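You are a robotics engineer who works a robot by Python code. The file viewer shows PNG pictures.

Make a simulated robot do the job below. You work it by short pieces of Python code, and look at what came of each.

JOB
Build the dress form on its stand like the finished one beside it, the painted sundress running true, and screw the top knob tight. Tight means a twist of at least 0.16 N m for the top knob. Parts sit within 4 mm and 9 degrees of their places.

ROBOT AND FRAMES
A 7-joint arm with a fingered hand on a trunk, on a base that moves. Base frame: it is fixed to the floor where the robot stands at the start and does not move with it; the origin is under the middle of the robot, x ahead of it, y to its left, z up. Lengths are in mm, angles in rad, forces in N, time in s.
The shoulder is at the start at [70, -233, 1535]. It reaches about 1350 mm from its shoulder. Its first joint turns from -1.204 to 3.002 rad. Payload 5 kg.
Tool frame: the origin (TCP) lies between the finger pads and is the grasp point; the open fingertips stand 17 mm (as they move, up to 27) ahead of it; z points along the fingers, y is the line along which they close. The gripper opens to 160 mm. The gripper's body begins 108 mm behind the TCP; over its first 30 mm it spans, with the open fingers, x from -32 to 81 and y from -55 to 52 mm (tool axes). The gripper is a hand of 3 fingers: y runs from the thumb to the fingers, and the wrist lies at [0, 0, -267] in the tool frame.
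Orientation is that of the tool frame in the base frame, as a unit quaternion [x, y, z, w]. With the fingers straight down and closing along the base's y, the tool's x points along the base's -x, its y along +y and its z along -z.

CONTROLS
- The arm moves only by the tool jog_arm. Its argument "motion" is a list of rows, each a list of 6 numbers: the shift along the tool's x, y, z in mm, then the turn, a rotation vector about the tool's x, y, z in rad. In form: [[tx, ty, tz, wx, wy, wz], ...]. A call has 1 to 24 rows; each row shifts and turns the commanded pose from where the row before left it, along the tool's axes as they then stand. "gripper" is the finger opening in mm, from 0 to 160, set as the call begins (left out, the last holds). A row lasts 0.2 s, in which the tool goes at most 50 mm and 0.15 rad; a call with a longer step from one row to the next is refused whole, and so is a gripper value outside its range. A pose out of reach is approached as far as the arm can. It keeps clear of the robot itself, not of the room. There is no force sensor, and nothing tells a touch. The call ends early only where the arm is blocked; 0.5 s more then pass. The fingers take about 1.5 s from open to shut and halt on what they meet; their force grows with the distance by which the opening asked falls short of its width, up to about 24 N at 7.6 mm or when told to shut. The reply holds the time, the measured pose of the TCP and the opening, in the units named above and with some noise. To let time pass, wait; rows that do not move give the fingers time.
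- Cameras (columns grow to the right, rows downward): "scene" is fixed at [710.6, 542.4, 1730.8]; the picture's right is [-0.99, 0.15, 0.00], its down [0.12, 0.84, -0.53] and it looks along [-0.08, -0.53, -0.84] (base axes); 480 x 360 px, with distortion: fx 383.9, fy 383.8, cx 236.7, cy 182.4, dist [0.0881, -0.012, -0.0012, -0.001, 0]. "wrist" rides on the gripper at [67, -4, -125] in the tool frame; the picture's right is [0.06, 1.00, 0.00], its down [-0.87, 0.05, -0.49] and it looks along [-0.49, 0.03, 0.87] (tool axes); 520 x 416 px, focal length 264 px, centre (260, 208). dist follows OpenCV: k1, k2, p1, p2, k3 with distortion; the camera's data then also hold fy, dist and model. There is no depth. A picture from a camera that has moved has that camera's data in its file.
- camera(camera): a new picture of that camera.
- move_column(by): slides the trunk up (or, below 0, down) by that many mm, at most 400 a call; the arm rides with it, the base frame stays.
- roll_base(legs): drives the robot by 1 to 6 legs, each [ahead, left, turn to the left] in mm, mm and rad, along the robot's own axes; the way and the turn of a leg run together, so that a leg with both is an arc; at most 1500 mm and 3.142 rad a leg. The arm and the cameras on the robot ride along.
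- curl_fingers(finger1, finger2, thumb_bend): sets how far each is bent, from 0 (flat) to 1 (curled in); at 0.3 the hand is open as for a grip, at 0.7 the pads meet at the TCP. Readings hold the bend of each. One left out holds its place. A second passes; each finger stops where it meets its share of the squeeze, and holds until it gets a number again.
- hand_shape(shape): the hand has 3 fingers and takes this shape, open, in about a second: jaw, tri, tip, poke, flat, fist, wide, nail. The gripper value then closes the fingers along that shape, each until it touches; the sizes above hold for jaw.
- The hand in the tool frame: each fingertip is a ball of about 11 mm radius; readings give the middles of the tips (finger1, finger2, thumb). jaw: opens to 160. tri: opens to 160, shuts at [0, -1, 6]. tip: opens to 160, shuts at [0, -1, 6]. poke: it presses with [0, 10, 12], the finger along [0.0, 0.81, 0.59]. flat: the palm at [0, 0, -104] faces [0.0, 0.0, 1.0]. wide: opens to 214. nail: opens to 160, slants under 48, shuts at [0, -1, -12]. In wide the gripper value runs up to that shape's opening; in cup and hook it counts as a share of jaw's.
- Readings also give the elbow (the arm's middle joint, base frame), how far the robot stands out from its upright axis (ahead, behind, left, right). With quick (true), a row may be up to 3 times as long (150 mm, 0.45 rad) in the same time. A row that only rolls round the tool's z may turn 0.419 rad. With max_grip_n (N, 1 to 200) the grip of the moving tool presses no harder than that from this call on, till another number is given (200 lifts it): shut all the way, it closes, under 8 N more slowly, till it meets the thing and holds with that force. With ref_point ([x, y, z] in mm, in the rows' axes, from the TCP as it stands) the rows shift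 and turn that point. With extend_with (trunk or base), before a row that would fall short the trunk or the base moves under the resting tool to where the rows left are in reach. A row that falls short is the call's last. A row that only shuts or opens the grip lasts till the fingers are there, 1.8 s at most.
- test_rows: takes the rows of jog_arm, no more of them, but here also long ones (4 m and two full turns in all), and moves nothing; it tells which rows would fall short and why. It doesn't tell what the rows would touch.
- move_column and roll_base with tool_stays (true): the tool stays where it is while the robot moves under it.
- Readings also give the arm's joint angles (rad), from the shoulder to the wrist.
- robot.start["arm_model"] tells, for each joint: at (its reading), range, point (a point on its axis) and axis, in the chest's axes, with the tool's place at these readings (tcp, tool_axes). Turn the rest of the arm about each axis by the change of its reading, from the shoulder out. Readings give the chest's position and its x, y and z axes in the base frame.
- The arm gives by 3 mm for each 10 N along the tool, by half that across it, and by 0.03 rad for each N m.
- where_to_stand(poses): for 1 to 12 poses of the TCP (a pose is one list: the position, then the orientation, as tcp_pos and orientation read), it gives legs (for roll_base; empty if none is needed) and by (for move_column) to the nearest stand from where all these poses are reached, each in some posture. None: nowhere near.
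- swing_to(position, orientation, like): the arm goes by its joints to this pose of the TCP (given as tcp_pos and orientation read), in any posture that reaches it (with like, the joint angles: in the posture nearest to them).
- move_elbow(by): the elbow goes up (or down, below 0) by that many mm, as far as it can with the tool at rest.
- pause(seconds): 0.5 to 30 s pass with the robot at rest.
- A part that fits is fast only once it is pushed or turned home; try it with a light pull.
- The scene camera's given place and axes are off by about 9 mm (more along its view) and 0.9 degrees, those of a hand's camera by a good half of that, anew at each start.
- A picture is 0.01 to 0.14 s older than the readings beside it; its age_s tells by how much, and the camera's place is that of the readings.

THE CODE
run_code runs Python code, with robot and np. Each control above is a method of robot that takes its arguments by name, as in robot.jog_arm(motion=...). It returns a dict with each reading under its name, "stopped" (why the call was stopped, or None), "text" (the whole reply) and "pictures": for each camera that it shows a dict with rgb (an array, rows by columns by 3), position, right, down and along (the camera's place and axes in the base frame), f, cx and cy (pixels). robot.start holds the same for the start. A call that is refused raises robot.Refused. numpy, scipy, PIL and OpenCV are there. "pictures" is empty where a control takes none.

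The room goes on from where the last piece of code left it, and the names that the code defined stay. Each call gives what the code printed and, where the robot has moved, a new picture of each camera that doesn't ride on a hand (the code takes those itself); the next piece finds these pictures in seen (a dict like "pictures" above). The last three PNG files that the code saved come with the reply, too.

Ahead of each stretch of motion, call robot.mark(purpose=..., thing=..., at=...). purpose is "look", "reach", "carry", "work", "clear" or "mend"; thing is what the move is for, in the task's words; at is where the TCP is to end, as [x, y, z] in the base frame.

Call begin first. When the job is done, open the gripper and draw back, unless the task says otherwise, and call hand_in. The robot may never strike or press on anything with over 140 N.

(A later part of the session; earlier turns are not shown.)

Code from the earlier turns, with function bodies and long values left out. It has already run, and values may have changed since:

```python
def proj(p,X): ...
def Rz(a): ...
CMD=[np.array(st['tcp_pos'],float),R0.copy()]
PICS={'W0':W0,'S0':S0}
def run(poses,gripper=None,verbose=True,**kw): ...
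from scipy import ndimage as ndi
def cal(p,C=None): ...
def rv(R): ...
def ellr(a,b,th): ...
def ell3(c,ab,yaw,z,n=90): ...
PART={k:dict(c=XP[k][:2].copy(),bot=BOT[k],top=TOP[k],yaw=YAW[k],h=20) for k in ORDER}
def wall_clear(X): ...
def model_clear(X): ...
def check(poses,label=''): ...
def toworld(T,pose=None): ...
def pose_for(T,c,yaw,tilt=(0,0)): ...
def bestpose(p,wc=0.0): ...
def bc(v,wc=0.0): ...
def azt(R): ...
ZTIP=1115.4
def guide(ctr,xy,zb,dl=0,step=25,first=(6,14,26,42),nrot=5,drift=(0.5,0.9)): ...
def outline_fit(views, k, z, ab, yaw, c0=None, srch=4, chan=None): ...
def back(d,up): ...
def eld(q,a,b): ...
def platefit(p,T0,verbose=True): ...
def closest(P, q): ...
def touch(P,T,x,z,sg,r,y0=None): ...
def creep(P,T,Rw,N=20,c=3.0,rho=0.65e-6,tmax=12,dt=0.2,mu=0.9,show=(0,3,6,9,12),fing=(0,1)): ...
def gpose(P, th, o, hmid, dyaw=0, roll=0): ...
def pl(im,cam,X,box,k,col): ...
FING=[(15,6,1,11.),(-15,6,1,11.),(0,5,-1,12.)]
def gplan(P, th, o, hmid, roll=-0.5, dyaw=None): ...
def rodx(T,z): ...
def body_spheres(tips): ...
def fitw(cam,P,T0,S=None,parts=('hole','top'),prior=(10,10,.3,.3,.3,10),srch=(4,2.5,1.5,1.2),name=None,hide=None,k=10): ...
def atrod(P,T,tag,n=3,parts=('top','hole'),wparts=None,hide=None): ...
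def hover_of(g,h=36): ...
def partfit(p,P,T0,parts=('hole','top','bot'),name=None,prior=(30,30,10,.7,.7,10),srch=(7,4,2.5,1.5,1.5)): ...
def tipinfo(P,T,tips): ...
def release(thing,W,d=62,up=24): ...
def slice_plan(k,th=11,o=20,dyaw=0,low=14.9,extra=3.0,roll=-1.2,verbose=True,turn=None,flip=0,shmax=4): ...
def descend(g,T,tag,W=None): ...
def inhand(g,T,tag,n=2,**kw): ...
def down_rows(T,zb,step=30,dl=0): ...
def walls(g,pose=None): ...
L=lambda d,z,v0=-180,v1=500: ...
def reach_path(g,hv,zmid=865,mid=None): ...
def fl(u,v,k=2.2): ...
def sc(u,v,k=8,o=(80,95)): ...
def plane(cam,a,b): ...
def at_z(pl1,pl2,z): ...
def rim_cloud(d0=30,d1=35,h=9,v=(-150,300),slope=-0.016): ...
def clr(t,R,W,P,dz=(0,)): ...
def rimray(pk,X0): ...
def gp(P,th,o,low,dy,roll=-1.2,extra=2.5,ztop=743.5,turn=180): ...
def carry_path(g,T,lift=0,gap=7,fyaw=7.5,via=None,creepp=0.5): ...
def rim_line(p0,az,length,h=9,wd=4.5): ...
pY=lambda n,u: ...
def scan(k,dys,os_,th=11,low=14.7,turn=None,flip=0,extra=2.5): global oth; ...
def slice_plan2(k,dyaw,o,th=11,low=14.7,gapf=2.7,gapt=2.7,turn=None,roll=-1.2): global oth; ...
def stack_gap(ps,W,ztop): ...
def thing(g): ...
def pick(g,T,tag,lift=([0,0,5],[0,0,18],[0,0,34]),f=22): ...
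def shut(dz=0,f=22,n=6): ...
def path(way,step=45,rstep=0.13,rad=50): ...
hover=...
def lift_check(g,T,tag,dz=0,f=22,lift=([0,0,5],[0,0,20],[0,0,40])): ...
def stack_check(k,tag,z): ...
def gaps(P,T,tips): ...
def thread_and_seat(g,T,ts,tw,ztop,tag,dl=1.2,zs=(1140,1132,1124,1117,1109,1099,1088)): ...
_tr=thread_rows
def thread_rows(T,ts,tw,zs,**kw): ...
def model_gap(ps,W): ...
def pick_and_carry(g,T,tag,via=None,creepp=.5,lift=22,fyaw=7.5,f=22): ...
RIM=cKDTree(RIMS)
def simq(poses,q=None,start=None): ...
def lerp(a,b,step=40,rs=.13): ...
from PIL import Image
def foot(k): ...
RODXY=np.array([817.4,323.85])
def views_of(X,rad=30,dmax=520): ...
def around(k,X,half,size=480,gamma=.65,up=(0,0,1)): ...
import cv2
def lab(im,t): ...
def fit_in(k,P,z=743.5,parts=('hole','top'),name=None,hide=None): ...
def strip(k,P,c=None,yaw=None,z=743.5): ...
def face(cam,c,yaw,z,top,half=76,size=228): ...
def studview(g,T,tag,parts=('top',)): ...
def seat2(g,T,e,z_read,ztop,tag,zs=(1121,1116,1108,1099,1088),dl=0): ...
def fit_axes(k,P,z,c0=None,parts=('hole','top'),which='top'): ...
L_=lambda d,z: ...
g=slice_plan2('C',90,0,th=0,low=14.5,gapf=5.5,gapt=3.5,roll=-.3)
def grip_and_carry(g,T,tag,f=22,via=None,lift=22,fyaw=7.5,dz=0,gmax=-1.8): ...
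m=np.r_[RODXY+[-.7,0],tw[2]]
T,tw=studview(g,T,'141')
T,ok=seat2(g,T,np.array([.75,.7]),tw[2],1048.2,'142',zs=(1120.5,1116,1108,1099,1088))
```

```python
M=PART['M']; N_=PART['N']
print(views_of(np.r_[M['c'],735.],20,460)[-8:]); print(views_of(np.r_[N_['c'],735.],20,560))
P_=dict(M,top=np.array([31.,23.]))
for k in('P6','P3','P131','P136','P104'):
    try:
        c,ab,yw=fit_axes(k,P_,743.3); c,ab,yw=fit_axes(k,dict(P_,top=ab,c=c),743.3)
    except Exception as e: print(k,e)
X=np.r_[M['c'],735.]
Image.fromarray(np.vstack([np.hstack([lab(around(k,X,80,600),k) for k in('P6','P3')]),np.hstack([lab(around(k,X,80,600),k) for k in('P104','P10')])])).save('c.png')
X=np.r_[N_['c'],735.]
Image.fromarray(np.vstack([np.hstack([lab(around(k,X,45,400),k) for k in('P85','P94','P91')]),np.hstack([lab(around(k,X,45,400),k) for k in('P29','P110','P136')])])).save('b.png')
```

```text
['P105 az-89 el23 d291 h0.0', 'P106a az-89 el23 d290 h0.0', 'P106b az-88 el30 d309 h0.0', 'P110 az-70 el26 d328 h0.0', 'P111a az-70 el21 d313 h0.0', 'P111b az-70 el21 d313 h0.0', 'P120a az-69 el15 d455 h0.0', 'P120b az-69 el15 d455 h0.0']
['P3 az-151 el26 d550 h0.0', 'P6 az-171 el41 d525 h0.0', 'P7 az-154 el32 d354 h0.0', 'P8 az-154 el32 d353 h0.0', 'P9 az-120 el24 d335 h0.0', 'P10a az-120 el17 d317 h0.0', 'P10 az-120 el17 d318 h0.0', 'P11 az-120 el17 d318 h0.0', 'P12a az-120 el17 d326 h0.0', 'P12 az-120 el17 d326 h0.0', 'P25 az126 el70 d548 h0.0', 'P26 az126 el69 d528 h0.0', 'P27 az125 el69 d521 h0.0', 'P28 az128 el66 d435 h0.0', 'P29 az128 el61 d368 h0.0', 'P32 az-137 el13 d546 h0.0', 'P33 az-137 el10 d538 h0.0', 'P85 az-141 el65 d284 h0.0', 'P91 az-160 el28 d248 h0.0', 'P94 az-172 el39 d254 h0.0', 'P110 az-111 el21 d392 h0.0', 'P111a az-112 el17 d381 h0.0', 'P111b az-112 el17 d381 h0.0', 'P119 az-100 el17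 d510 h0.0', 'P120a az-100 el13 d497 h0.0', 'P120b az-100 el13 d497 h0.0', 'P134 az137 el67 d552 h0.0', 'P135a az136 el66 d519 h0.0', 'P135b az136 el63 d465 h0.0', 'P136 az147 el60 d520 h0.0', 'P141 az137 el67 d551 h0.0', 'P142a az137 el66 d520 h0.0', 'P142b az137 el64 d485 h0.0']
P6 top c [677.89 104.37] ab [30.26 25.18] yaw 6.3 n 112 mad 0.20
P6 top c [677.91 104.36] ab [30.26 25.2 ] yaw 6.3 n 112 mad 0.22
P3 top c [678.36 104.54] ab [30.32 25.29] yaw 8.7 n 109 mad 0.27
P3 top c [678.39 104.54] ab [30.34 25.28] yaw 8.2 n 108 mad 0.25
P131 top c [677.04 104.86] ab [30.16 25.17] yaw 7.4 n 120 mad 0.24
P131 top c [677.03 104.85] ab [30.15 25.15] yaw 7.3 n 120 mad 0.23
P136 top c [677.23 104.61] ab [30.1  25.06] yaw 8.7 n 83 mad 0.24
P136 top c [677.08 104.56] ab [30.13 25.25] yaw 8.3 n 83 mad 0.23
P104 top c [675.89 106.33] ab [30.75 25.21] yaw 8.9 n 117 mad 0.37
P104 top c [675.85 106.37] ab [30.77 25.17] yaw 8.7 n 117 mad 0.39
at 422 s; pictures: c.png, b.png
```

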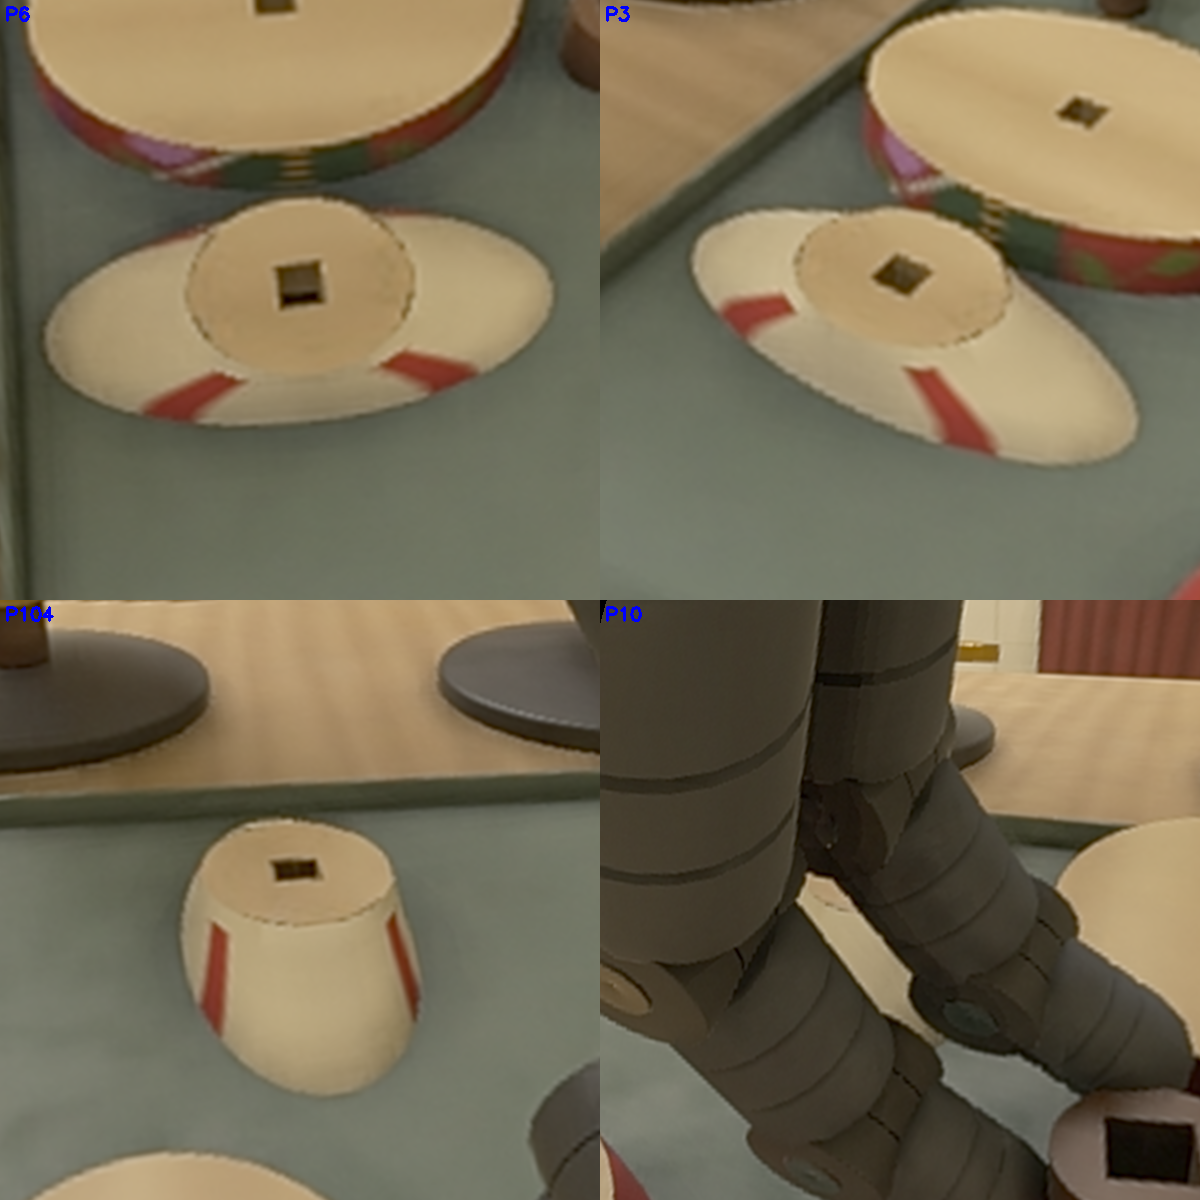

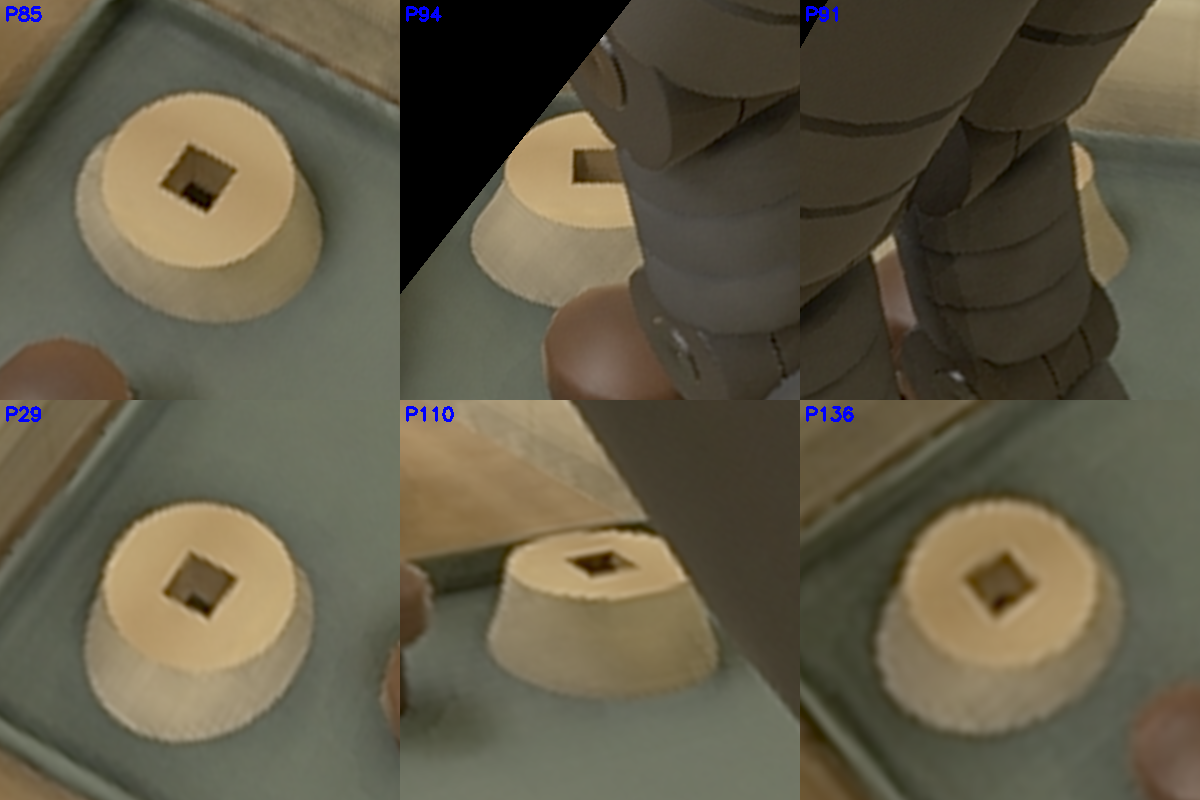

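```python
last=None
for k,p in PICS.items():
    rd=p.get('read')
    if k.startswith('P') and rd and (rd['shape']!='jaw' or rd['width']<60): 
        if last!=(rd['shape'],round(rd['width']/2)): print(k,rd['shape'],rd['width'],rd['bend'],rd['fingertips'])
        last=(rd['shape'],round(rd['width']/2))
PART['M'].update(top=np.array([30.2,25.2]),c=np.array([677.3,104.6]),yaw=7.5); PART['N']['bot']=np.array([30.2,25.2])
for k in('P85','P29'):
    c,ab,yw=fit_axes(k,dict(PART['N'],top=np.array([21.6,21.5])),743.3)
for low in (14.3,):
    g2=slice_plan2('M',0,0,th=0,low=low,gapf=6,gapt=6,roll=0); print(g2['T'][0],g2['w'],creep(g2['P'],g2['T'],g2['R'],N=20,c=.4))
    for F in FING: b,X,n=touch(g2['P'],g2['T'],*F); print(b.round(1),X.round(1),n.round(2))
```

```text
P8 jaw 42.8 [0.59, 0.59, 0.59] [[15.7, 31.5, 5.7], [-14.7, 31.7, 5.6], [0.0, -33.2, 4.2]]
P10a jaw 43.2 [0.6, 0.59, 0.59] [[15.1, 31.2, 6.1], [-14.7, 31.7, 5.6], [0.2, -34.4, 4.6]]
P10 jaw 22.7 [0.61, 0.68, 0.66] [[15.1, 28.6, 6.1], [-14.8, 15.6, 5.1], [0.7, -16.5, 3.1]]
P11 jaw 20.6 [0.61, 0.68, 0.67] [[15.1, 28.6, 6.1], [-14.8, 15.6, 5.1], [0.7, -16.5, 3.1]]
P12a jaw 42.0 [0.56, 0.61, 0.61] [[14.2, 38.3, 6.6], [-15.3, 28.2, 5.6], [-0.7, -29.6, 4.5]]
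P12 jaw 20.0 [0.64, 0.65, 0.65] [[15.6, 22.7, 6.3], [-14.7, 20.3, 6.7], [0.3, -21.9, 4.8]]
P20 nail 149.1 [0.34, 0.33, 0.33] [[15.9, 81.9, 8.7], [-15.4, 84.3, 8.6], [-0.5, -89.1, 6.2]]
P21 nail 23.8 [0.69, 0.69, 0.55] [[14.9, 22.6, -11.4], [-14.9, 23.0, -11.2], [0.2, -24.2, -13.4]]
P23 nail 3.6 [0.74, 0.74, 0.59] [[15.8, 12.1, -11.0], [-14.6, 12.0, -10.9], [-0.4, -15.2, -13.2]]
P24 nail 2.6 [0.74, 0.74, 0.6] [[15.8, 12.1, -11.0], [-14.6, 12.0, -10.9], [0.9, -15.5, -13.3]]
P32 jaw 41.1 [0.6, 0.6, 0.6] [[15.0, 29.9, 6.0], [-15.1, 29.8, 5.1], [-0.3, -31.8, 3.6]]
P33 jaw 21.0 [0.65, 0.66, 0.64] [[14.5, 21.4, 6.4], [-15.1, 19.1, 6.4], [1.5, -22.0, 5.4]]
P36 jaw 18.9 [0.65, 0.66, 0.65] [[14.4, 19.1, 6.7], [-15.1, 19.1, 6.4], [0.3, -20.3, 4.6]]
P49 jaw 55.0 [0.57, 0.56, 0.56] [[14.9, 37.9, 6.5], [-14.5, 38.0, 5.7], [-0.1, -39.7, 4.8]]
P87c jaw 39.1 [0.66, 0.6, 0.6] [[15.0, 19.4, 4.4], [-15.5, 30.9, 4.6], [0.3, -27.0, 1.8]]
P85 top c [913.97 167.58] ab [21.14 21.26] yaw 9.3 n 120 mad 0.15
P29 top c [912.58 166.72] ab [20.97 21.14] yaw -1.9 n 118 mad 0.17
M az 97 W 65.3 sh -0.0 own [5.5 5.5 5.4] other 103.6 rim [84.6 54.7] wall 329.4 [202.4 198.7 104.1] h14.3 gap5.6 h14.3 gap5.6 h15.3 gap5.7 [0.   0.47]
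[0.   0.47 0.3 ] 53.32843806899217 t0 x0.0 z0.0 pitch0.0 roll0.0 yaw0.0 r0.43 | t3 x-0.0 z-0.4 pitch0.0 roll0.2 yaw-0.0 r0.43 | t6 x-0.0 z-0.8 pitch0.0 roll0.3 yaw-0.0 r0.43 | t9 x-0.0 z-1.2 pitch0.0 roll0.5 yaw-0.0 r0.43 | t12 x-0.0 z-1.6 pitch0.0 roll0.6 yaw-0.0 r0.43
[15.  37.7  6. ] [13.4 27.5  9.8] [-0.15 -0.93  0.35]
[-15.   37.7   6. ] [-13.4  27.5   9.8] [ 0.15 -0.93  0.35]
[  0.  -38.7   5. ] [ -0.  -27.2   8.4] [-0.    0.96  0.29]
at 422 s; pictures: none, as the robot has not moved
```

```python
PART['N'].update(top=np.array([21.1,21.2]),c=np.array([913.3,167.0]),yaw=7.5)
for hm in(14.2,15):
  for roll in(-3,-2,-1,0,1,2,3,4):
    gg=gplan(PART['M'],0,0,hm,roll=roll,dyaw=0); t,R=pose_for(gg['T'],[*PART['M']['c'],743.5],7.5)
    tips=[(15,gg['ys'][0],6),(-15,gg['ys'][1],6),(0,gg['ys'][2],5)]
    print(hm,roll,tipinfo(PART['M'],gg['T'],tips),creep(PART['M'],gg['T'],R,N=20,c=.4,show=(0,6),tmax=6))
```

```text
14.2 -3 h15.8 gap-0.0 h15.8 gap-0.0 h12.8 gap0.0 t0 x0.0 z0.0 pitch0.0 roll0.0 yaw0.0 r0.36 | t6 x-0.0 z-0.8 pitch0.0 roll0.0 yaw-0.0 r0.37
14.2 -2 h15.1 gap0.0 h15.1 gap0.0 h13.4 gap0.0 t0 x0.0 z0.0 pitch0.0 roll0.0 yaw0.0 r0.38 | t6 x-0.0 z-0.8 pitch0.0 roll0.1 yaw-0.0 r0.39
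14.2 -1 h14.5 gap0.0 h14.5 gap0.0 h14.1 gap0.0 t0 x0.0 z0.0 pitch0.0 roll0.0 yaw0.0 r0.40 | t6 x-0.0 z-0.8 pitch0.0 roll0.2 yaw-0.0 r0.41
14.2 0 h13.8 gap-0.0 h13.8 gap-0.0 h14.8 gap0.0 t0 x0.0 z0.0 pitch0.0 roll0.0 yaw0.0 r0.42 | t6 x-0.0 z-0.8 pitch0.0 roll0.3 yaw-0.0 r0.43
14.2 1 h13.1 gap0.0 h13.1 gap0.0 h15.5 gap0.0 t0 x0.0 z0.0 pitch0.0 roll0.0 yaw0.0 r0.44 | t6 x-0.0 z-0.8 pitch0.0 roll0.4 yaw-0.0 r0.44
14.2 2 h12.5 gap0.0 h12.5 gap0.0 h16.2 gap0.0 t0 x0.0 z0.0 pitch0.0 roll0.0 yaw0.0 r0.47 | t6 x-0.0 z-0.8 pitch0.0 roll0.5 yaw-0.0 r0.46
14.2 3 h11.8 gap0.0 h11.8 gap0.0 h16.8 gap0.0 t0 x0.0 z0.0 pitch0.0 roll0.0 yaw0.0 r0.49 | t6 x-0.0 z-0.8 pitch0.0 roll0.6 yaw-0.0 r0.48
14.2 4 h11.1 gap0.0 h11.1 gap0.0 h17.5 gap0.0 t0 x0.0 z0.0 pitch0.0 roll0.0 yaw0.0 r0.51 | t6 x-0.0 z-0.8 pitch0.0 roll0.7 yaw-0.0 r0.50
15 -3 h16.6 gap0.0 h16.6 gap0.0 h13.6 gap0.0 t0 x0.0 z0.0 pitch0.0 roll0.0 yaw0.0 r0.37 | t6 x-0.0 z-0.8 pitch0.0 roll0.0 yaw-0.0 r0.38
15 -2 h15.9 gap0.0 h15.9 gap0.0 h14.3 gap0.0 t0 x0.0 z0.0 pitch0.0 roll0.0 yaw0.0 r0.39 | t6 x-0.0 z-0.8 pitch0.0 roll0.1 yaw-0.0 r0.40
15 -1 h15.3 gap0.0 h15.3 gap0.0 h14.9 gap0.0 t0 x0.0 z0.0 pitch0.0 roll0.0 yaw0.0 r0.41 | t6 x-0.0 z-0.8 pitch0.0 roll0.2 yaw-0.0 r0.42
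15 0 h14.6 gap0.0 h14.6 gap0.0 h15.6 gap0.0 t0 x0.0 z0.0 pitch0.0 roll0.0 yaw0.0 r0.43 | t6 x-0.0 z-0.8 pitch0.0 roll0.3 yaw-0.0 r0.43
15 1 h13.9 gap-0.0 h13.9 gap-0.0 h16.3 gap0.0 t0 x0.0 z0.0 pitch0.0 roll0.0 yaw0.0 r0.45 | t6 x-0.0 z-0.8 pitch0.0 roll0.4 yaw-0.0 r0.45
15 2 h13.3 gap0.0 h13.3 gap0.0 h16.9 gap0.0 t0 x0.0 z0.0 pitch0.0 roll0.0 yaw0.0 r0.47 | t6 x-0.0 z-0.8 pitch0.0 roll0.5 yaw-0.0 r0.47
15 3 h12.6 gap0.0 h12.6 gap0.0 h17.6 gap0.0 t0 x0.0 z0.0 pitch0.0 roll0.0 yaw0.0 r0.50 | t6 x-0.0 z-0.8 pitch0.0 roll0.6 yaw-0.0 r0.49
15 4 h12.0 gap0.0 h12.0 gap0.0 h18.3 gap0.0 t0 x0.0 z0.0 pitch0.0 roll0.0 yaw0.0 r0.52 | t6 x-0.0 z-0.8 pitch0.0 roll0.7 yaw-0.0 r0.51
at 422 s; pictures: none, as the robot has not moved
```

```python
gC=g
g=slice_plan2('M',0,0,th=0,low=17.1,gapf=6,gapt=6,roll=-3); print(g['T'][0],g['w'])
a=CMD[0].copy(); R=CMD[1]; u=R[:,0]
rel=[(a,R),(a+u*4+[0,0,6],R),(a+u*26+[0,0,26],R),(a+u*60+[0,0,38],R)]
hv=hover_of(g,38); b=rel[-1][0]
CM=list(CMD); CMD[0]=b.copy()
ps=path([(b+np.array([-22,-110,-25]),Rz(22)@R,70),(np.array([690,125,920.]),Rz(-22)@g['R'],80),(hv+[0,0,30],g['R'],20),(hv,g['R'])],rstep=0.146)
CMD[0],CMD[1]=CM
print(model_gap(rel+ps,144)); ok=check(rel+ps)
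for t,R_ in rel+ps: print(t.round(),np.round(azt(R_),1),stack_gap([(t,R_)],144,1048.4),stack_gap([(t,R_)],66,1048.4))
```

```text
M az 97 W 65.3 sh -0.0 own [5.6 5.6 5.3] other 101.6 rim [84.8 54.9] wall 328.7 [201.5 197.9 102.1] h16.5 gap5.6 h16.5 gap5.6 h12.9 gap5.6 [0.   6.89]
[0.   1.43 0.29] 53.2866826930254
45
 n 17 err 0.0 arm clear [ 95. 107. 165.] hand-model 62 swing 118..136 marg [1.15 1.13 0.16 0.48 0.28 1.81 1.63] qend [ 1.48  0.94 -2.4   1.81 -0.71 -0.2  -0.53]
    every row is in reach
[ 816.  322. 1050.] [7.6 0.2] (-2, 26) (-13, 26)
[ 812.  322. 1056.] [7.6 0.2] (-3, 32) (-10, 25)
[ 790.  319. 1076.] [7.6 0.2] (12, 46) (10, 26)
[ 756.  314. 1088.] [7.6 0.2] (32, 63) (23, 45)
[ 752.  294. 1084.] [11.7  0.2] (27, 56) (18, 43)
[ 744.  254. 1074.] [19.7  0.2] (28, 60) (20, 57)
[ 735.  216. 1056.] [27.7  0.2] (47, 86) (42, 86)
[ 727.  195. 1038.] [35.7  0.4] (67, 111) (63, 110)
[ 720.  180. 1018.] [43.8  0.9] (88, 120) (84, 120)
[713. 166. 994.] [51.9  1.5] (102, 132) (102, 132)
[705. 152. 969.] [60.  2.] (101, 146) (101, 146)
[699. 141. 945.] [68.   2.5] (107, 159) (107, 159)
[693. 131. 921.] [76.1  3. ] (116, 170) (116, 170)
[686. 118. 880.] [83.6  3. ] (132, 173) (132, 173)
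[682. 110. 840.] [91.7  3. ] (129, 179) (131, 179)
[679. 105. 803.] [97.5  3. ] (126, 183) (128, 183)
[679. 105. 782.] [97.5  3. ] (126, 184) (127, 184)
at 422 s; pictures: scene
```

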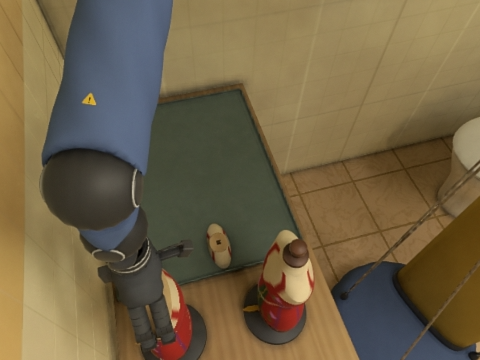

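```python
robot.mark(purpose='clear',thing=thing(gC),at=[float(v) for v in rel[-1][0]])
run(rel,gripper=146,max_grip_n=200)
stack_check('C','143',1048.2)
print(thing(g))
robot.mark(purpose='reach',thing=thing(g),at=[float(v) for v in g['t']])
T=hover(g,ps,'144',g['W'])
```

```text
t 424.3 tcp [ 756.4  313.6 1087.3] err [-0.03 -0.65 -0.94] rot [-0.06  0.32  0.08] w 146.6 q [1.798, 0.773, -2.084, 1.934, -1.187, 0.024, 1.377] elbow [683.7, -74.5, 1615.6] None
stack C (array([ 817.91,  324.22, 1047.68]), np.float64(7.577637077079584), array([0.04, 0.01]))
slice M (shoulder body slice)
t 428.0 tcp [677.9 101.5 781.5] err [-0.83 -3.29 -0.21] rot [-0.46  0.06 -0.11] w 65.2 q [1.328, 1.007, -2.155, 1.799, -0.853, -0.255, -0.583] elbow [618.0, -192.8, 1432.0] None
(array([677.42, 107.77, 743.04]), np.float64(7.402279205178896), array([0.27, 0.08])) [677.3 104.6] 7.5
at 428 s; pictures: scene, a.png, f.png, w.png
```

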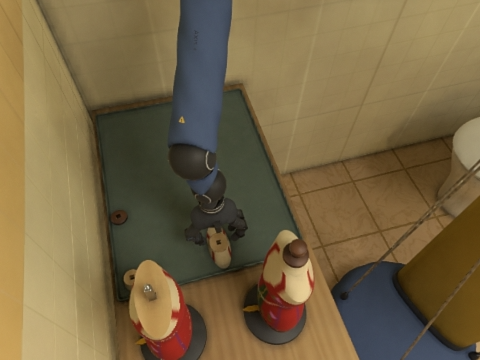

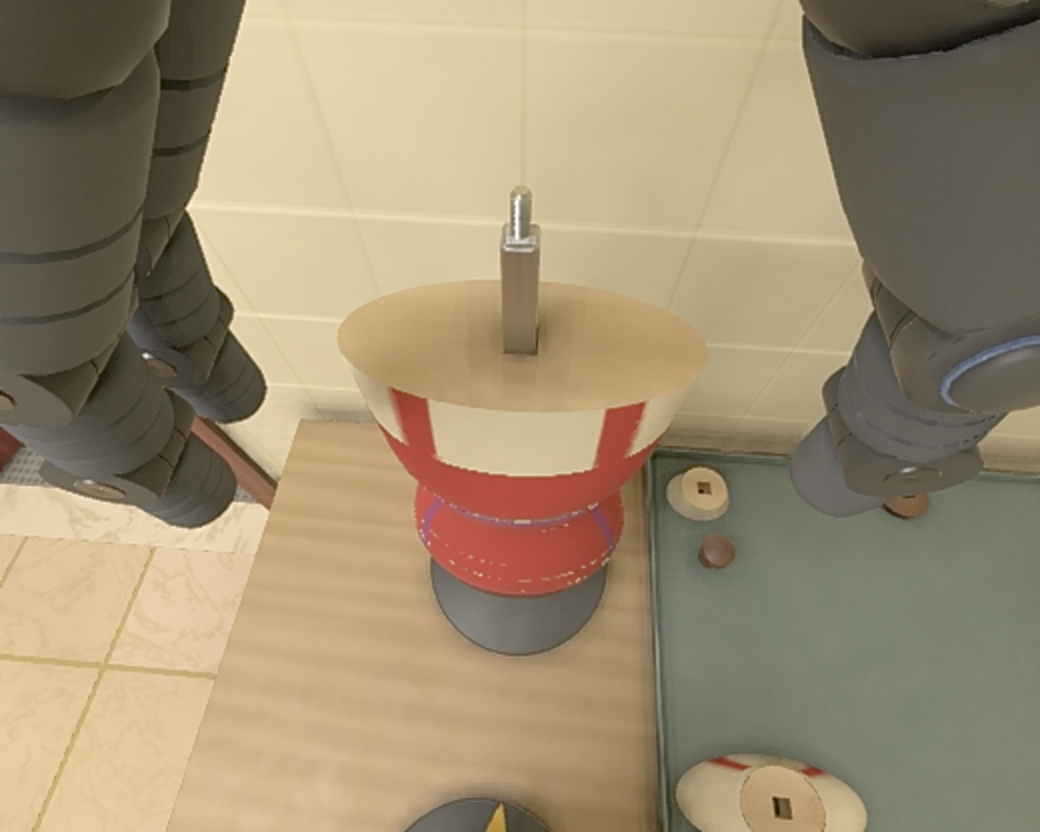

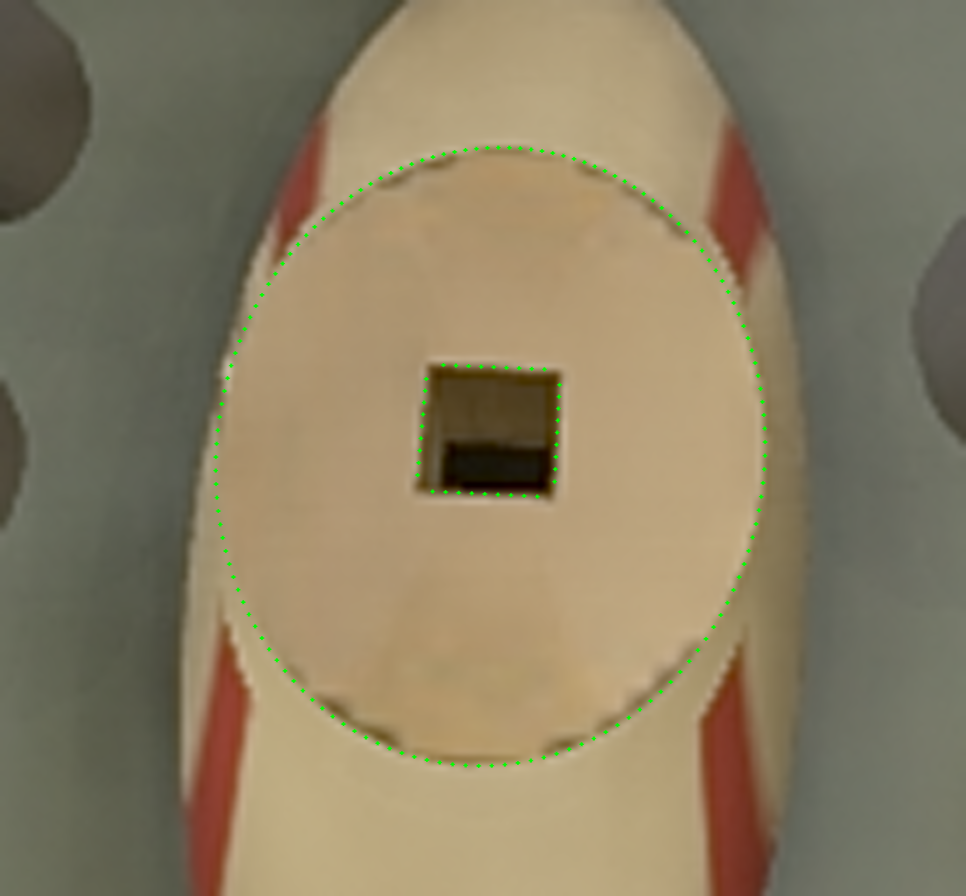

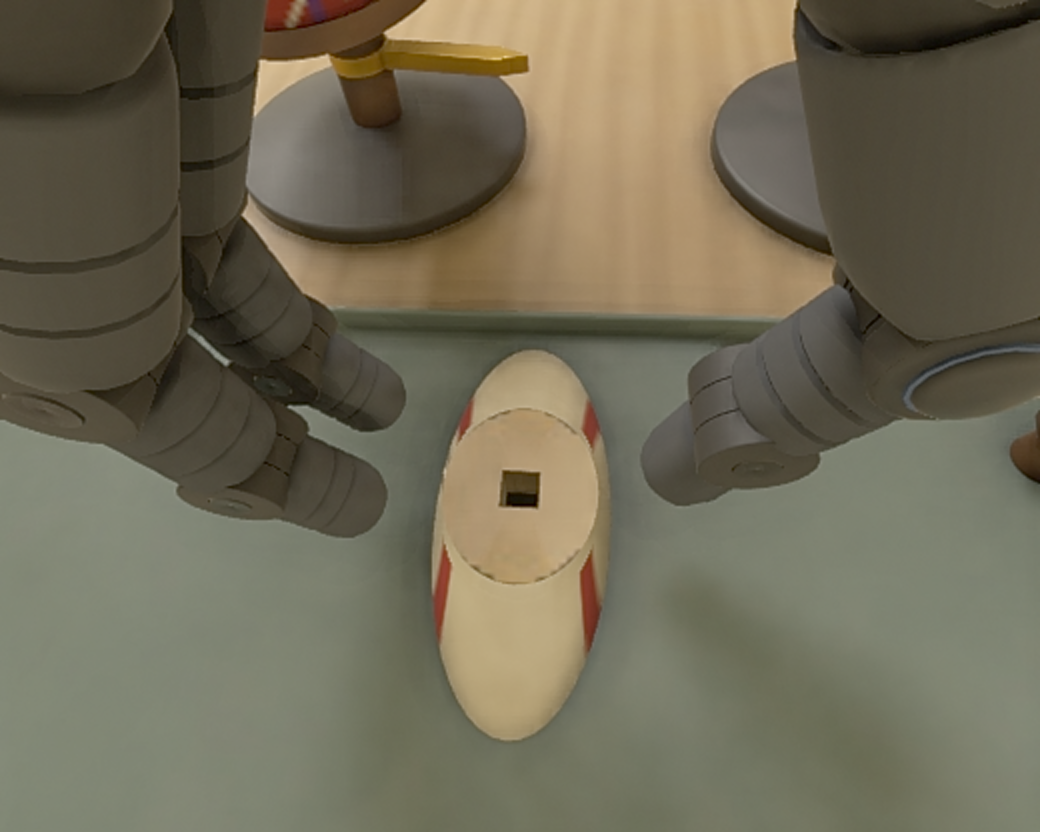

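```python
T=descend(g,T,'145a'); d=CMD[1]@(T[0]-g['T'][0]); print(d)
if abs(d[2])<2 and np.abs(d[:2]).max()<3:
    r=shut(d[2] if abs(d[2])>.7 else 0,22,6); T=inhand(g,T,'145b',srch=(6,4,3,2,1.5,1.5))
    if gaps(g['P'],T,r['fingertips']).max()<-1.8:
        robot.mark(purpose='carry',thing=thing(g),at=[817.,324.,1145.])
        a=CMD[0].copy(); r=run([(a+[0,0,z],CMD[1]) for z in(5,20)]); T=inhand(g,T,'145c',srch=(6,4,3,2,1.5,1.5))
```

```text
t 429.4 tcp [678.2 105.  744.7] err [-0.65 -2.96  0.95] rot [-0.46  0.06 -0.01] w 65.2 q [1.269, 0.969, -2.152, 1.737, -0.805, -0.257, -0.606] elbow [619.3, -180.3, 1409.8] None
dT [ 0.58 -0.2   1.26] [-0.09 -0.17  0.39] h17.8 gap6.1 h17.2 gap5.3 h13.9 gap6.0
[ 0.21 -0.56 -1.27]
t 431.0 tcp [678.7 106.8 744. ] err [-0.15 -1.16  1.52] rot [-0.23  0.15 -0.18] w 47.2 q [1.267, 0.97, -2.15, 1.733, -0.801, -0.255, -0.607] elbow [621.9, -180.5, 1411.2] None
[[14.6, 32.0, 6.4], [-14.7, 31.4, 5.5], [0.0, -36.8, 4.6]]
T [ 1.04 -0.73  0.84] turn [-0.14  0.13 -0.19] h16.0 gap-3.5 h17.0 gap-3.4 h14.4 gap-3.4
t 432.0 tcp [678.6 105.6 763.7] err [-0.25 -2.36  1.22] rot [-0.32  0.39 -0.02] w 47.4 q [1.29, 0.99, -2.14, 1.765, -0.834, -0.251, -0.597] elbow [618.2, -187.8, 1417.3] None
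T [ 1.03 -0.69  0.98] turn [-0.17  0.01 -0.14] h16.2 gap-3.5 h17.1 gap-3.4 h14.6 gap-3.3
at 432 s; pictures: scene, f.png
```

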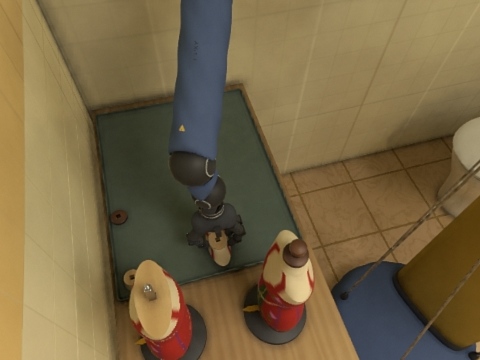

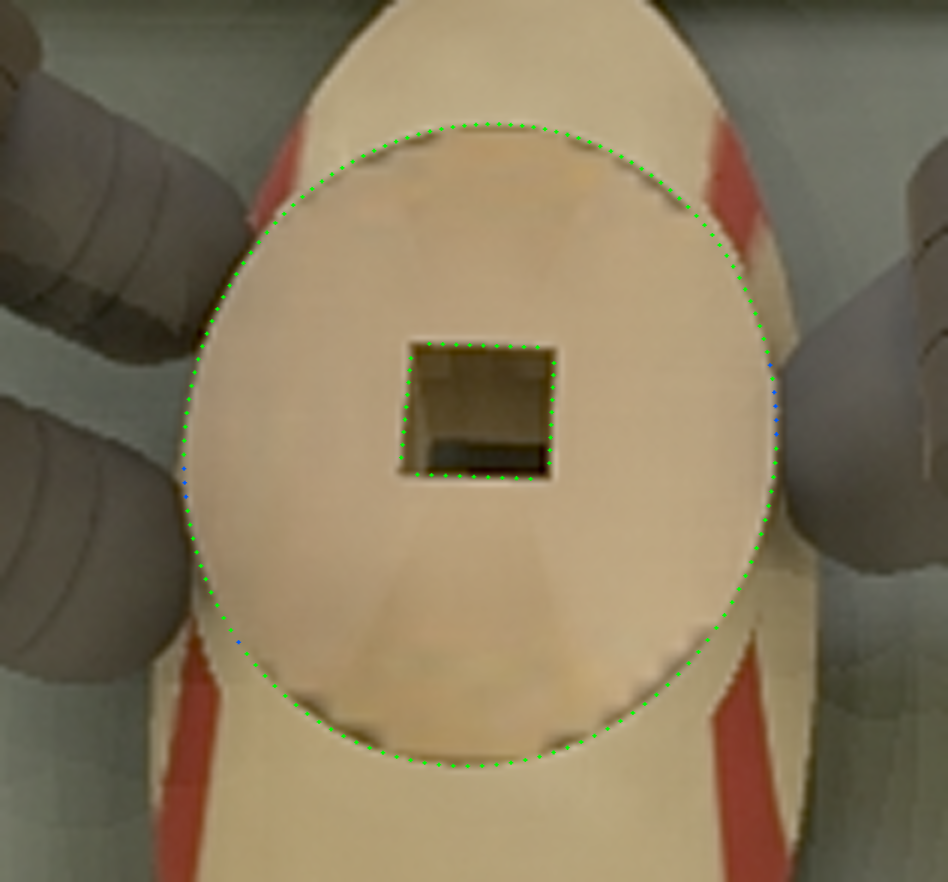

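```python
def part_gap(ps,P,T,ztop):
    X0=np.vstack([ell3([0,0],P['bot'],0,-P['h'],40),ell3([0,0],P['top'],0,0,40)])@T[1].T+T[0]; out=[]
    for t,R in ps:
        X=X0@R.T+t; d=(X[:,:2]-RODXY)@Rz(7.5)[:2,:2]; r=np.hypot(*d.T); dr=r-ellr(53,74,np.arctan2(d[:,1],d[:,0]))
        c=(T[0]@R.T+t); zb=X[:,2].min(); dd_=(RODXY-c[:2])@Rz(7.5)[:2,:2]; rr=np.hypot(*dd_)-ellr(P['bot'][1],P['bot'][0],np.arctan2(dd_[1],dd_[0]))-8
        out.append((np.hypot(np.clip(dr,0,None),np.clip(X[:,2]-ztop,0,None)).min(),np.hypot(max(rr,0),max(zb-ZTIP,0)),model_clear(X)))
    return np.array(out)
def over_rod(T,z,fyaw=7.5,off=(-.4,.9)): return pose_for(T,[*(RODXY+off),z],fyaw)
t1,R1=over_rod(T,1144); a=CMD[0].copy()
ps=path([(np.array([705,130,960.]),CMD[1],120),(np.array([760,200,1172.]),R1,110),(t1+[0,0,22],R1,40),(t1,R1)],rstep=.146)
pg=part_gap(ps,g['P'],T,1048.2)
for (t,R_),q in zip(ps,pg): print(t.round(),q.round())
print(model_gap(ps,50),stack_gap(ps,50,1048.2))
if pg[:-4,:2].min()>20 and pg[:,1].min()>6 and check(ps):
    r=run(ps); T,ts,tw=atrod(g['P'],T,'146',n=2,parts=('hole',),wparts=g['parts']); print(tipinfo(g['P'],T,r['fingertips']))
```

```text
[682. 110. 784.] [139. 202. 104.]
[687. 115. 826.] [131. 195. 105.]
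[693. 120. 869.] [124. 188. 106.]
[699. 126. 911.] [115. 179. 107.]
[707. 134. 953.] [104. 168. 109.]
[715. 144. 994.] [ 91. 154. 110.]
[ 725.  155. 1035.] [ 76. 139. 112.]
[ 735.  168. 1075.] [ 60. 123. 116.]
[ 747.  184. 1113.] [ 59. 102. 152.]
[ 761.  208. 1147.] [ 78.  75. 157.]
[ 778.  241. 1167.] [ 98.  47. 166.]
[ 796.  281. 1169.] [100.  32. 180.]
[ 813.  320. 1163.] [ 94.  27. 198.]
[ 816.  326. 1145.] [ 76.   9. 201.]
101 (77, 22)
 n 14 err 0.0 arm clear [ 79. 105. 170.] hand-model 92 swing 110..126 marg [1.15 1.16 0.43 0.51 0.07 1.76 2.41] qend [ 1.77  0.76 -1.92  1.75 -1.36  0.15 -0.34]
    every row is in reach
t 435.3 tcp [ 817.5  323.7 1143.2] err [ 1.26 -1.99 -1.81] rot [-0.41  0.31 -0.14] w 47.3 q [1.843, 0.728, -2.051, 1.759, -1.267, 0.188, -0.309] elbow [681.4, -49.6, 1641.1] None
T [ 0.94 -0.71  1.28] | cmd (array([ 817.  ,  324.84, 1143.7 ]), np.float64(7.183609252980099), array([ 0.41, -0.11])) | read [ 818.77  323.15 1142.14] 7.1 [0.55 0.18]
scene [ 819.06  322.88 1142.13] yaw 6.6 36 0.09 off rod: scene [ 1.66 -0.97] read [ 1.37 -0.7 ]
h16.3 gap-3.5 h17.1 gap-3.3 h15.1 gap-3.1
at 435 s; pictures: scene, f.png, s.png
```

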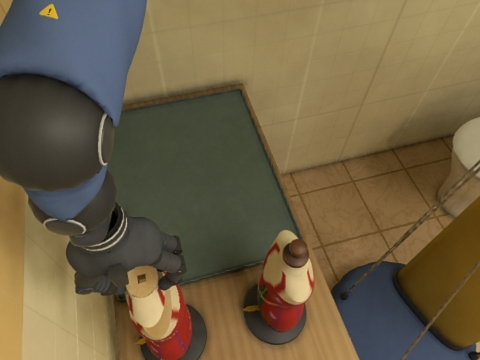

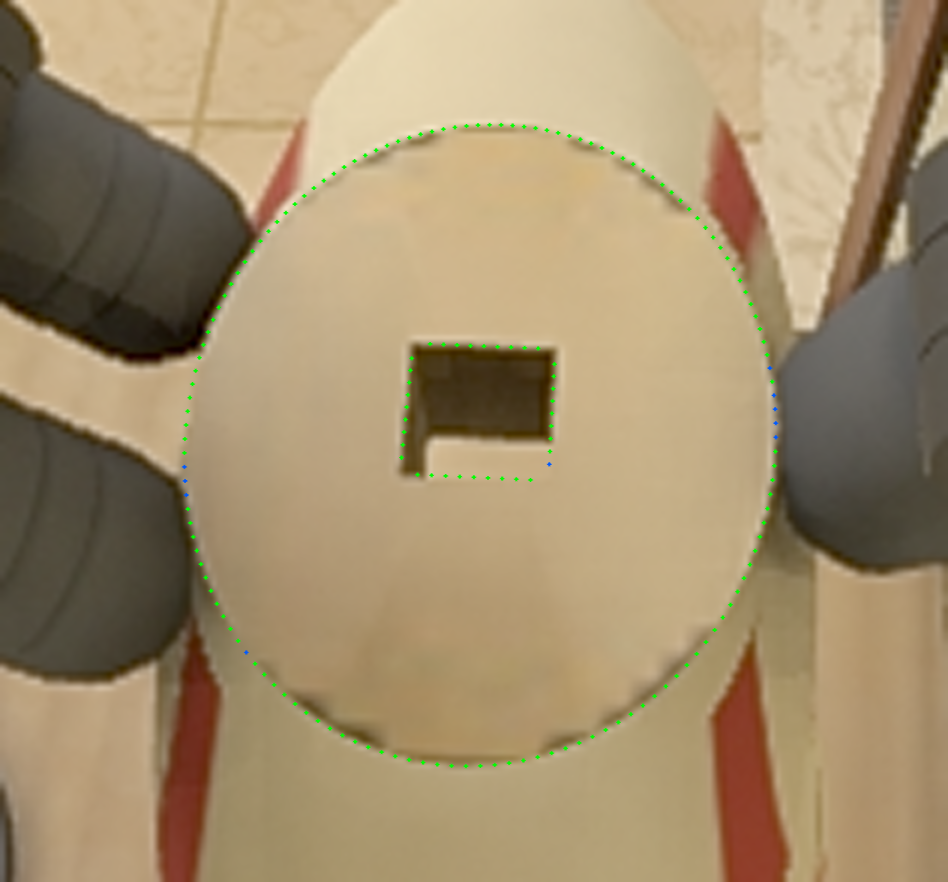

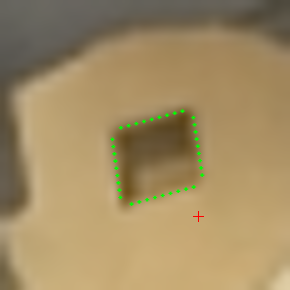

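```python
robot.mark(purpose='carry',thing=thing(g),at=[817.,324.,1069.])
m=np.r_[RODXY+[1.5,-1.1],tw[2]]; r=run(_tr(T,m,m,(1138,1130,1122.5)))
T,tw=studview(g,T,'147')
```

```text
t 436.4 tcp [ 814.3  326.  1124.8] err [-0.42 -0.79 -0.57] rot [-0.26  0.08 -0.29] w 47.3 q [1.817, 0.728, -2.053, 1.765, -1.248, 0.157, -0.302] elbow [686.5, -47.9, 1629.4] None
T [ 1.   -0.7   0.97] read [ 815.94  325.33 1123.27] 7.4 [0.06 0.56] off [-1.46  1.48] cmd [ 815.51  325.88 1124.37]
at 436 s; pictures: scene, a.png
```

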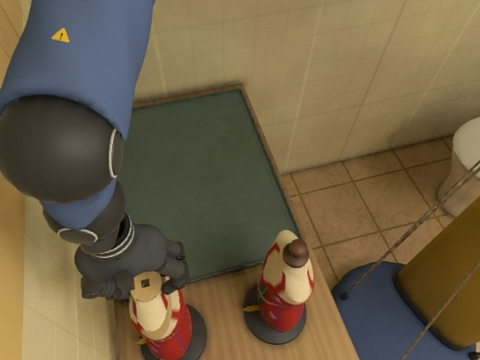

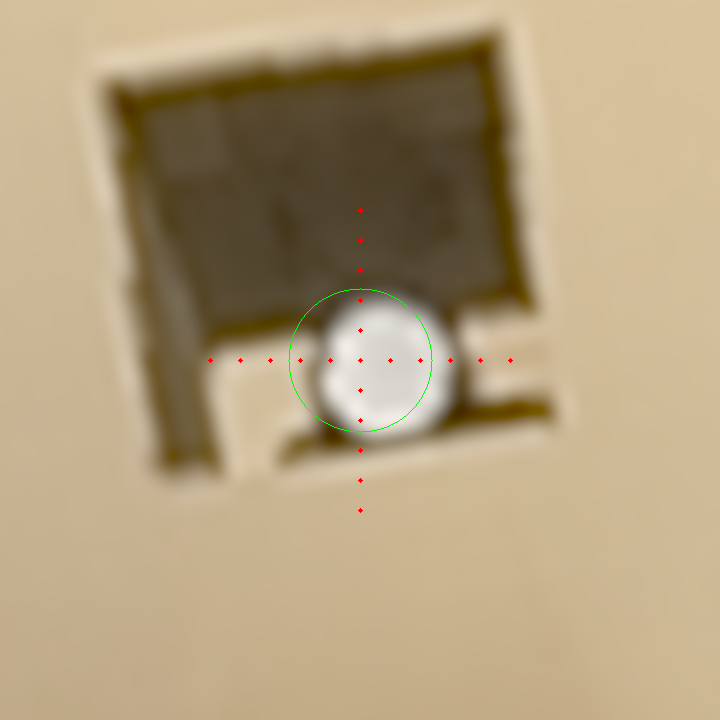

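```python
def seat1(g,T,e,z_read,ztop,tag,zs=(1120.5,1116,1108,1097),fyaw=7.5):
    m=np.r_[RODXY+e,z_read]; zs=list(zs)+[z for z in (ztop+14,ztop+4.5) if z<zs[-1]-4]+[ztop+.8]
    r=run(_tr(T,m,m,zs,fyaw=fyaw)); g['parts']=tuple(x for x in g['parts'] if x!='hole'); T2=inhand(g,T,tag,srch=(2.5,1.5,1.2))
    print('seat',toworld(T2,bestpose(PICS['P'+tag])),'shift',T2[0]-T[0]); return T2
T=seat1(g,T,np.array([-.85,.5]),tw[2],1068,'148')
```

```text
t 438.1 tcp [ 817.3  325.3 1069.5] err [ 1.68 -1.06 -1.4 ] rot [-0.03  0.31 -0.09] w 47.3 q [1.754, 0.721, -2.075, 1.737, -1.185, 0.113, -0.316] elbow [693.3, -41.9, 1597.3] None
T [ 1.02 -0.64  0.91] turn [-0.63  0.42  0.42] h15.8 gap-3.8 h16.9 gap-3.4 h15.0 gap-3.1
seat (array([ 817.43,  323.97, 1069.11]), np.float64(7.098067744676114), array([0.12, 0.26])) shift [ 0.02  0.06 -0.06]
at 438 s; pictures: scene, f.png
```

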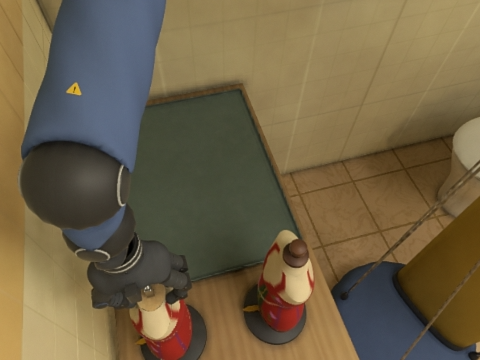

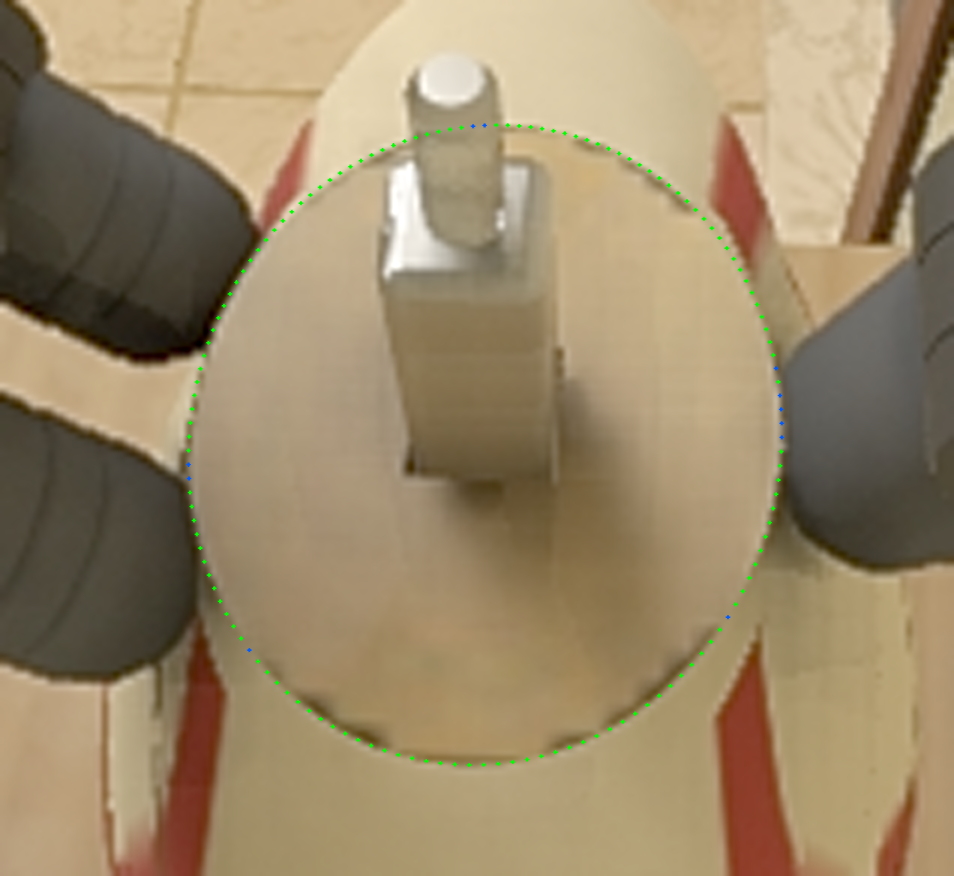

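```python
e1=Rz(7.5)[:,0]; e2=Rz(7.5)[:,1]
for k in('N','cap','knob'):
    P=PART[k]; c=np.r_[P['c'],0]; D=RIM.data-c; x=D@e1; y=D@e2
    print(k,{a:np.round(v,1) for a,v in P.items()},'far rim',x[(np.abs(y)<5)&(x>0)].min().round(1),'left rim',y[(np.abs(x)<5)&(y>0)].min().round(1),'wall',wall_clear(c)[1]-9.5)
def ortho2(k,c,z,half=75,size=600):
    cam=bc(k) if k.startswith('P') else cal(PICS[k]); s=np.linspace(-half,half,size); L=np.stack(np.broadcast_arrays(s[None,:],-s[:,None],0*s[None,:]),-1); X=L@Rz(7.5).T+[c[0],c[1],z]
    uv=proj(cam,X.reshape(-1,3)); im=np.stack([ndi.map_coordinates(np.asarray(cam['rgb'],float)[...,i],[uv[:,1],uv[:,0]],order=3) for i in range(3)],-1).reshape(size,size,3)
    im=np.ascontiguousarray(((np.clip(im,0,255)/255)**.6*255).astype(np.uint8)); sc_=size/2/half
    for d in range(-70,71,10): cv2.circle(im,(int(size/2+d*sc_),size//2),2,(255,0,0),-1); cv2.circle(im,(size//2,int(size/2+d*sc_)),2,(255,0,0),-1)
    return lab(im,k)
c=PART['N']['c']
Image.fromarray(np.vstack([np.hstack([ortho2('P85',c,732.7),ortho2('P29',c,732.7)]),np.hstack([ortho2('P143',c,732.7),ortho2('P143',PART['cap']['c'],732.7)])])).save('a.png')
print(views_of(np.r_[PART['cap']['c'],730.],15,420)); print(views_of(np.r_[PART['knob']['c'],740.],15,330))
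```

```text
N {'c': array([913.3, 167. ]), 'bot': array([30.2, 25.2]), 'top': array([21.1, 21.2]), 'yaw': np.float64(7.5), 'h': np.int64(20)} far rim 40.4 left rim 46.6 wall [57.6]
cap {'c': array([950.5, -25.3]), 'bot': array([24, 24]), 'top': array([22, 22]), 'yaw': np.int64(0), 'h': np.int64(12)} far rim 25.5 left rim 242.1 wall [45.82]
knob {'c': array([853.6, 155.7]), 'bot': array([10, 10]), 'top': array([15, 15]), 'yaw': np.int64(0), 'h': np.int64(34)} far rim 101.0 left rim 50.7 wall [118.29]
['P7 az168 el31 d369 h0.0', 'P8 az168 el31 d368 h0.0', 'P21 az142 el57 d208 h0.0', 'P22 az142 el47 d165 h0.0', 'P23 az141 el46 d162 h0.0', 'P24 az141 el57 d211 h0.0', 'P86 az123 el29 d328 h0.0', 'P87c az124 el30 d323 h0.0', 'P88 az124 el30 d323 h0.0', 'P89 az144 el22 d323 h0.0', 'P90 az144 el22 d323 h0.0', 'P91 az154 el24 d297 h0.0', 'P92 az144 el23 d313 h0.0', 'P93 az144 el23 d314 h0.0', 'P94 az144 el29 d330 h0.0', 'P119 az-113 el26 d350 h0.0', 'P120a az-113 el21 d333 h0.0', 'P120b az-113 el21 d332 h0.0']
['P7 az-150 el37 d304 h0.0', 'P8 az-150 el37 d302 h0.0', 'P9 az-110 el26 d301 h0.0', 'P10a az-110 el18 d283 h0.0', 'P10 az-110 el18 d283 h0.0', 'P11 az-110 el18 d283 h0.0', 'P12a az-110 el18 d291 h0.0', 'P12 az-110 el18 d291 h0.0', 'P85 az-117 el74 d263 h0.0', 'P86 az137 el61 d173 h0.0', 'P87a az138 el54 d139 h0.0', 'P87b az138 el54 d139 h0.0', 'P87c az141 el62 d171 h0.0', 'P88 az141 el62 d171 h0.0', 'P89 az-176 el37 d185 h0.0', 'P90 az-176 el37 d186 h0.0', 'P91 az-156 el35 d195 h0.0', 'P92 az-175 el39 d178 h0.0', 'P93 az-175 el39 d178 h0.0', 'P94 az-173 el48 d207 h0.0']
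at 438 s; pictures: a.png
```

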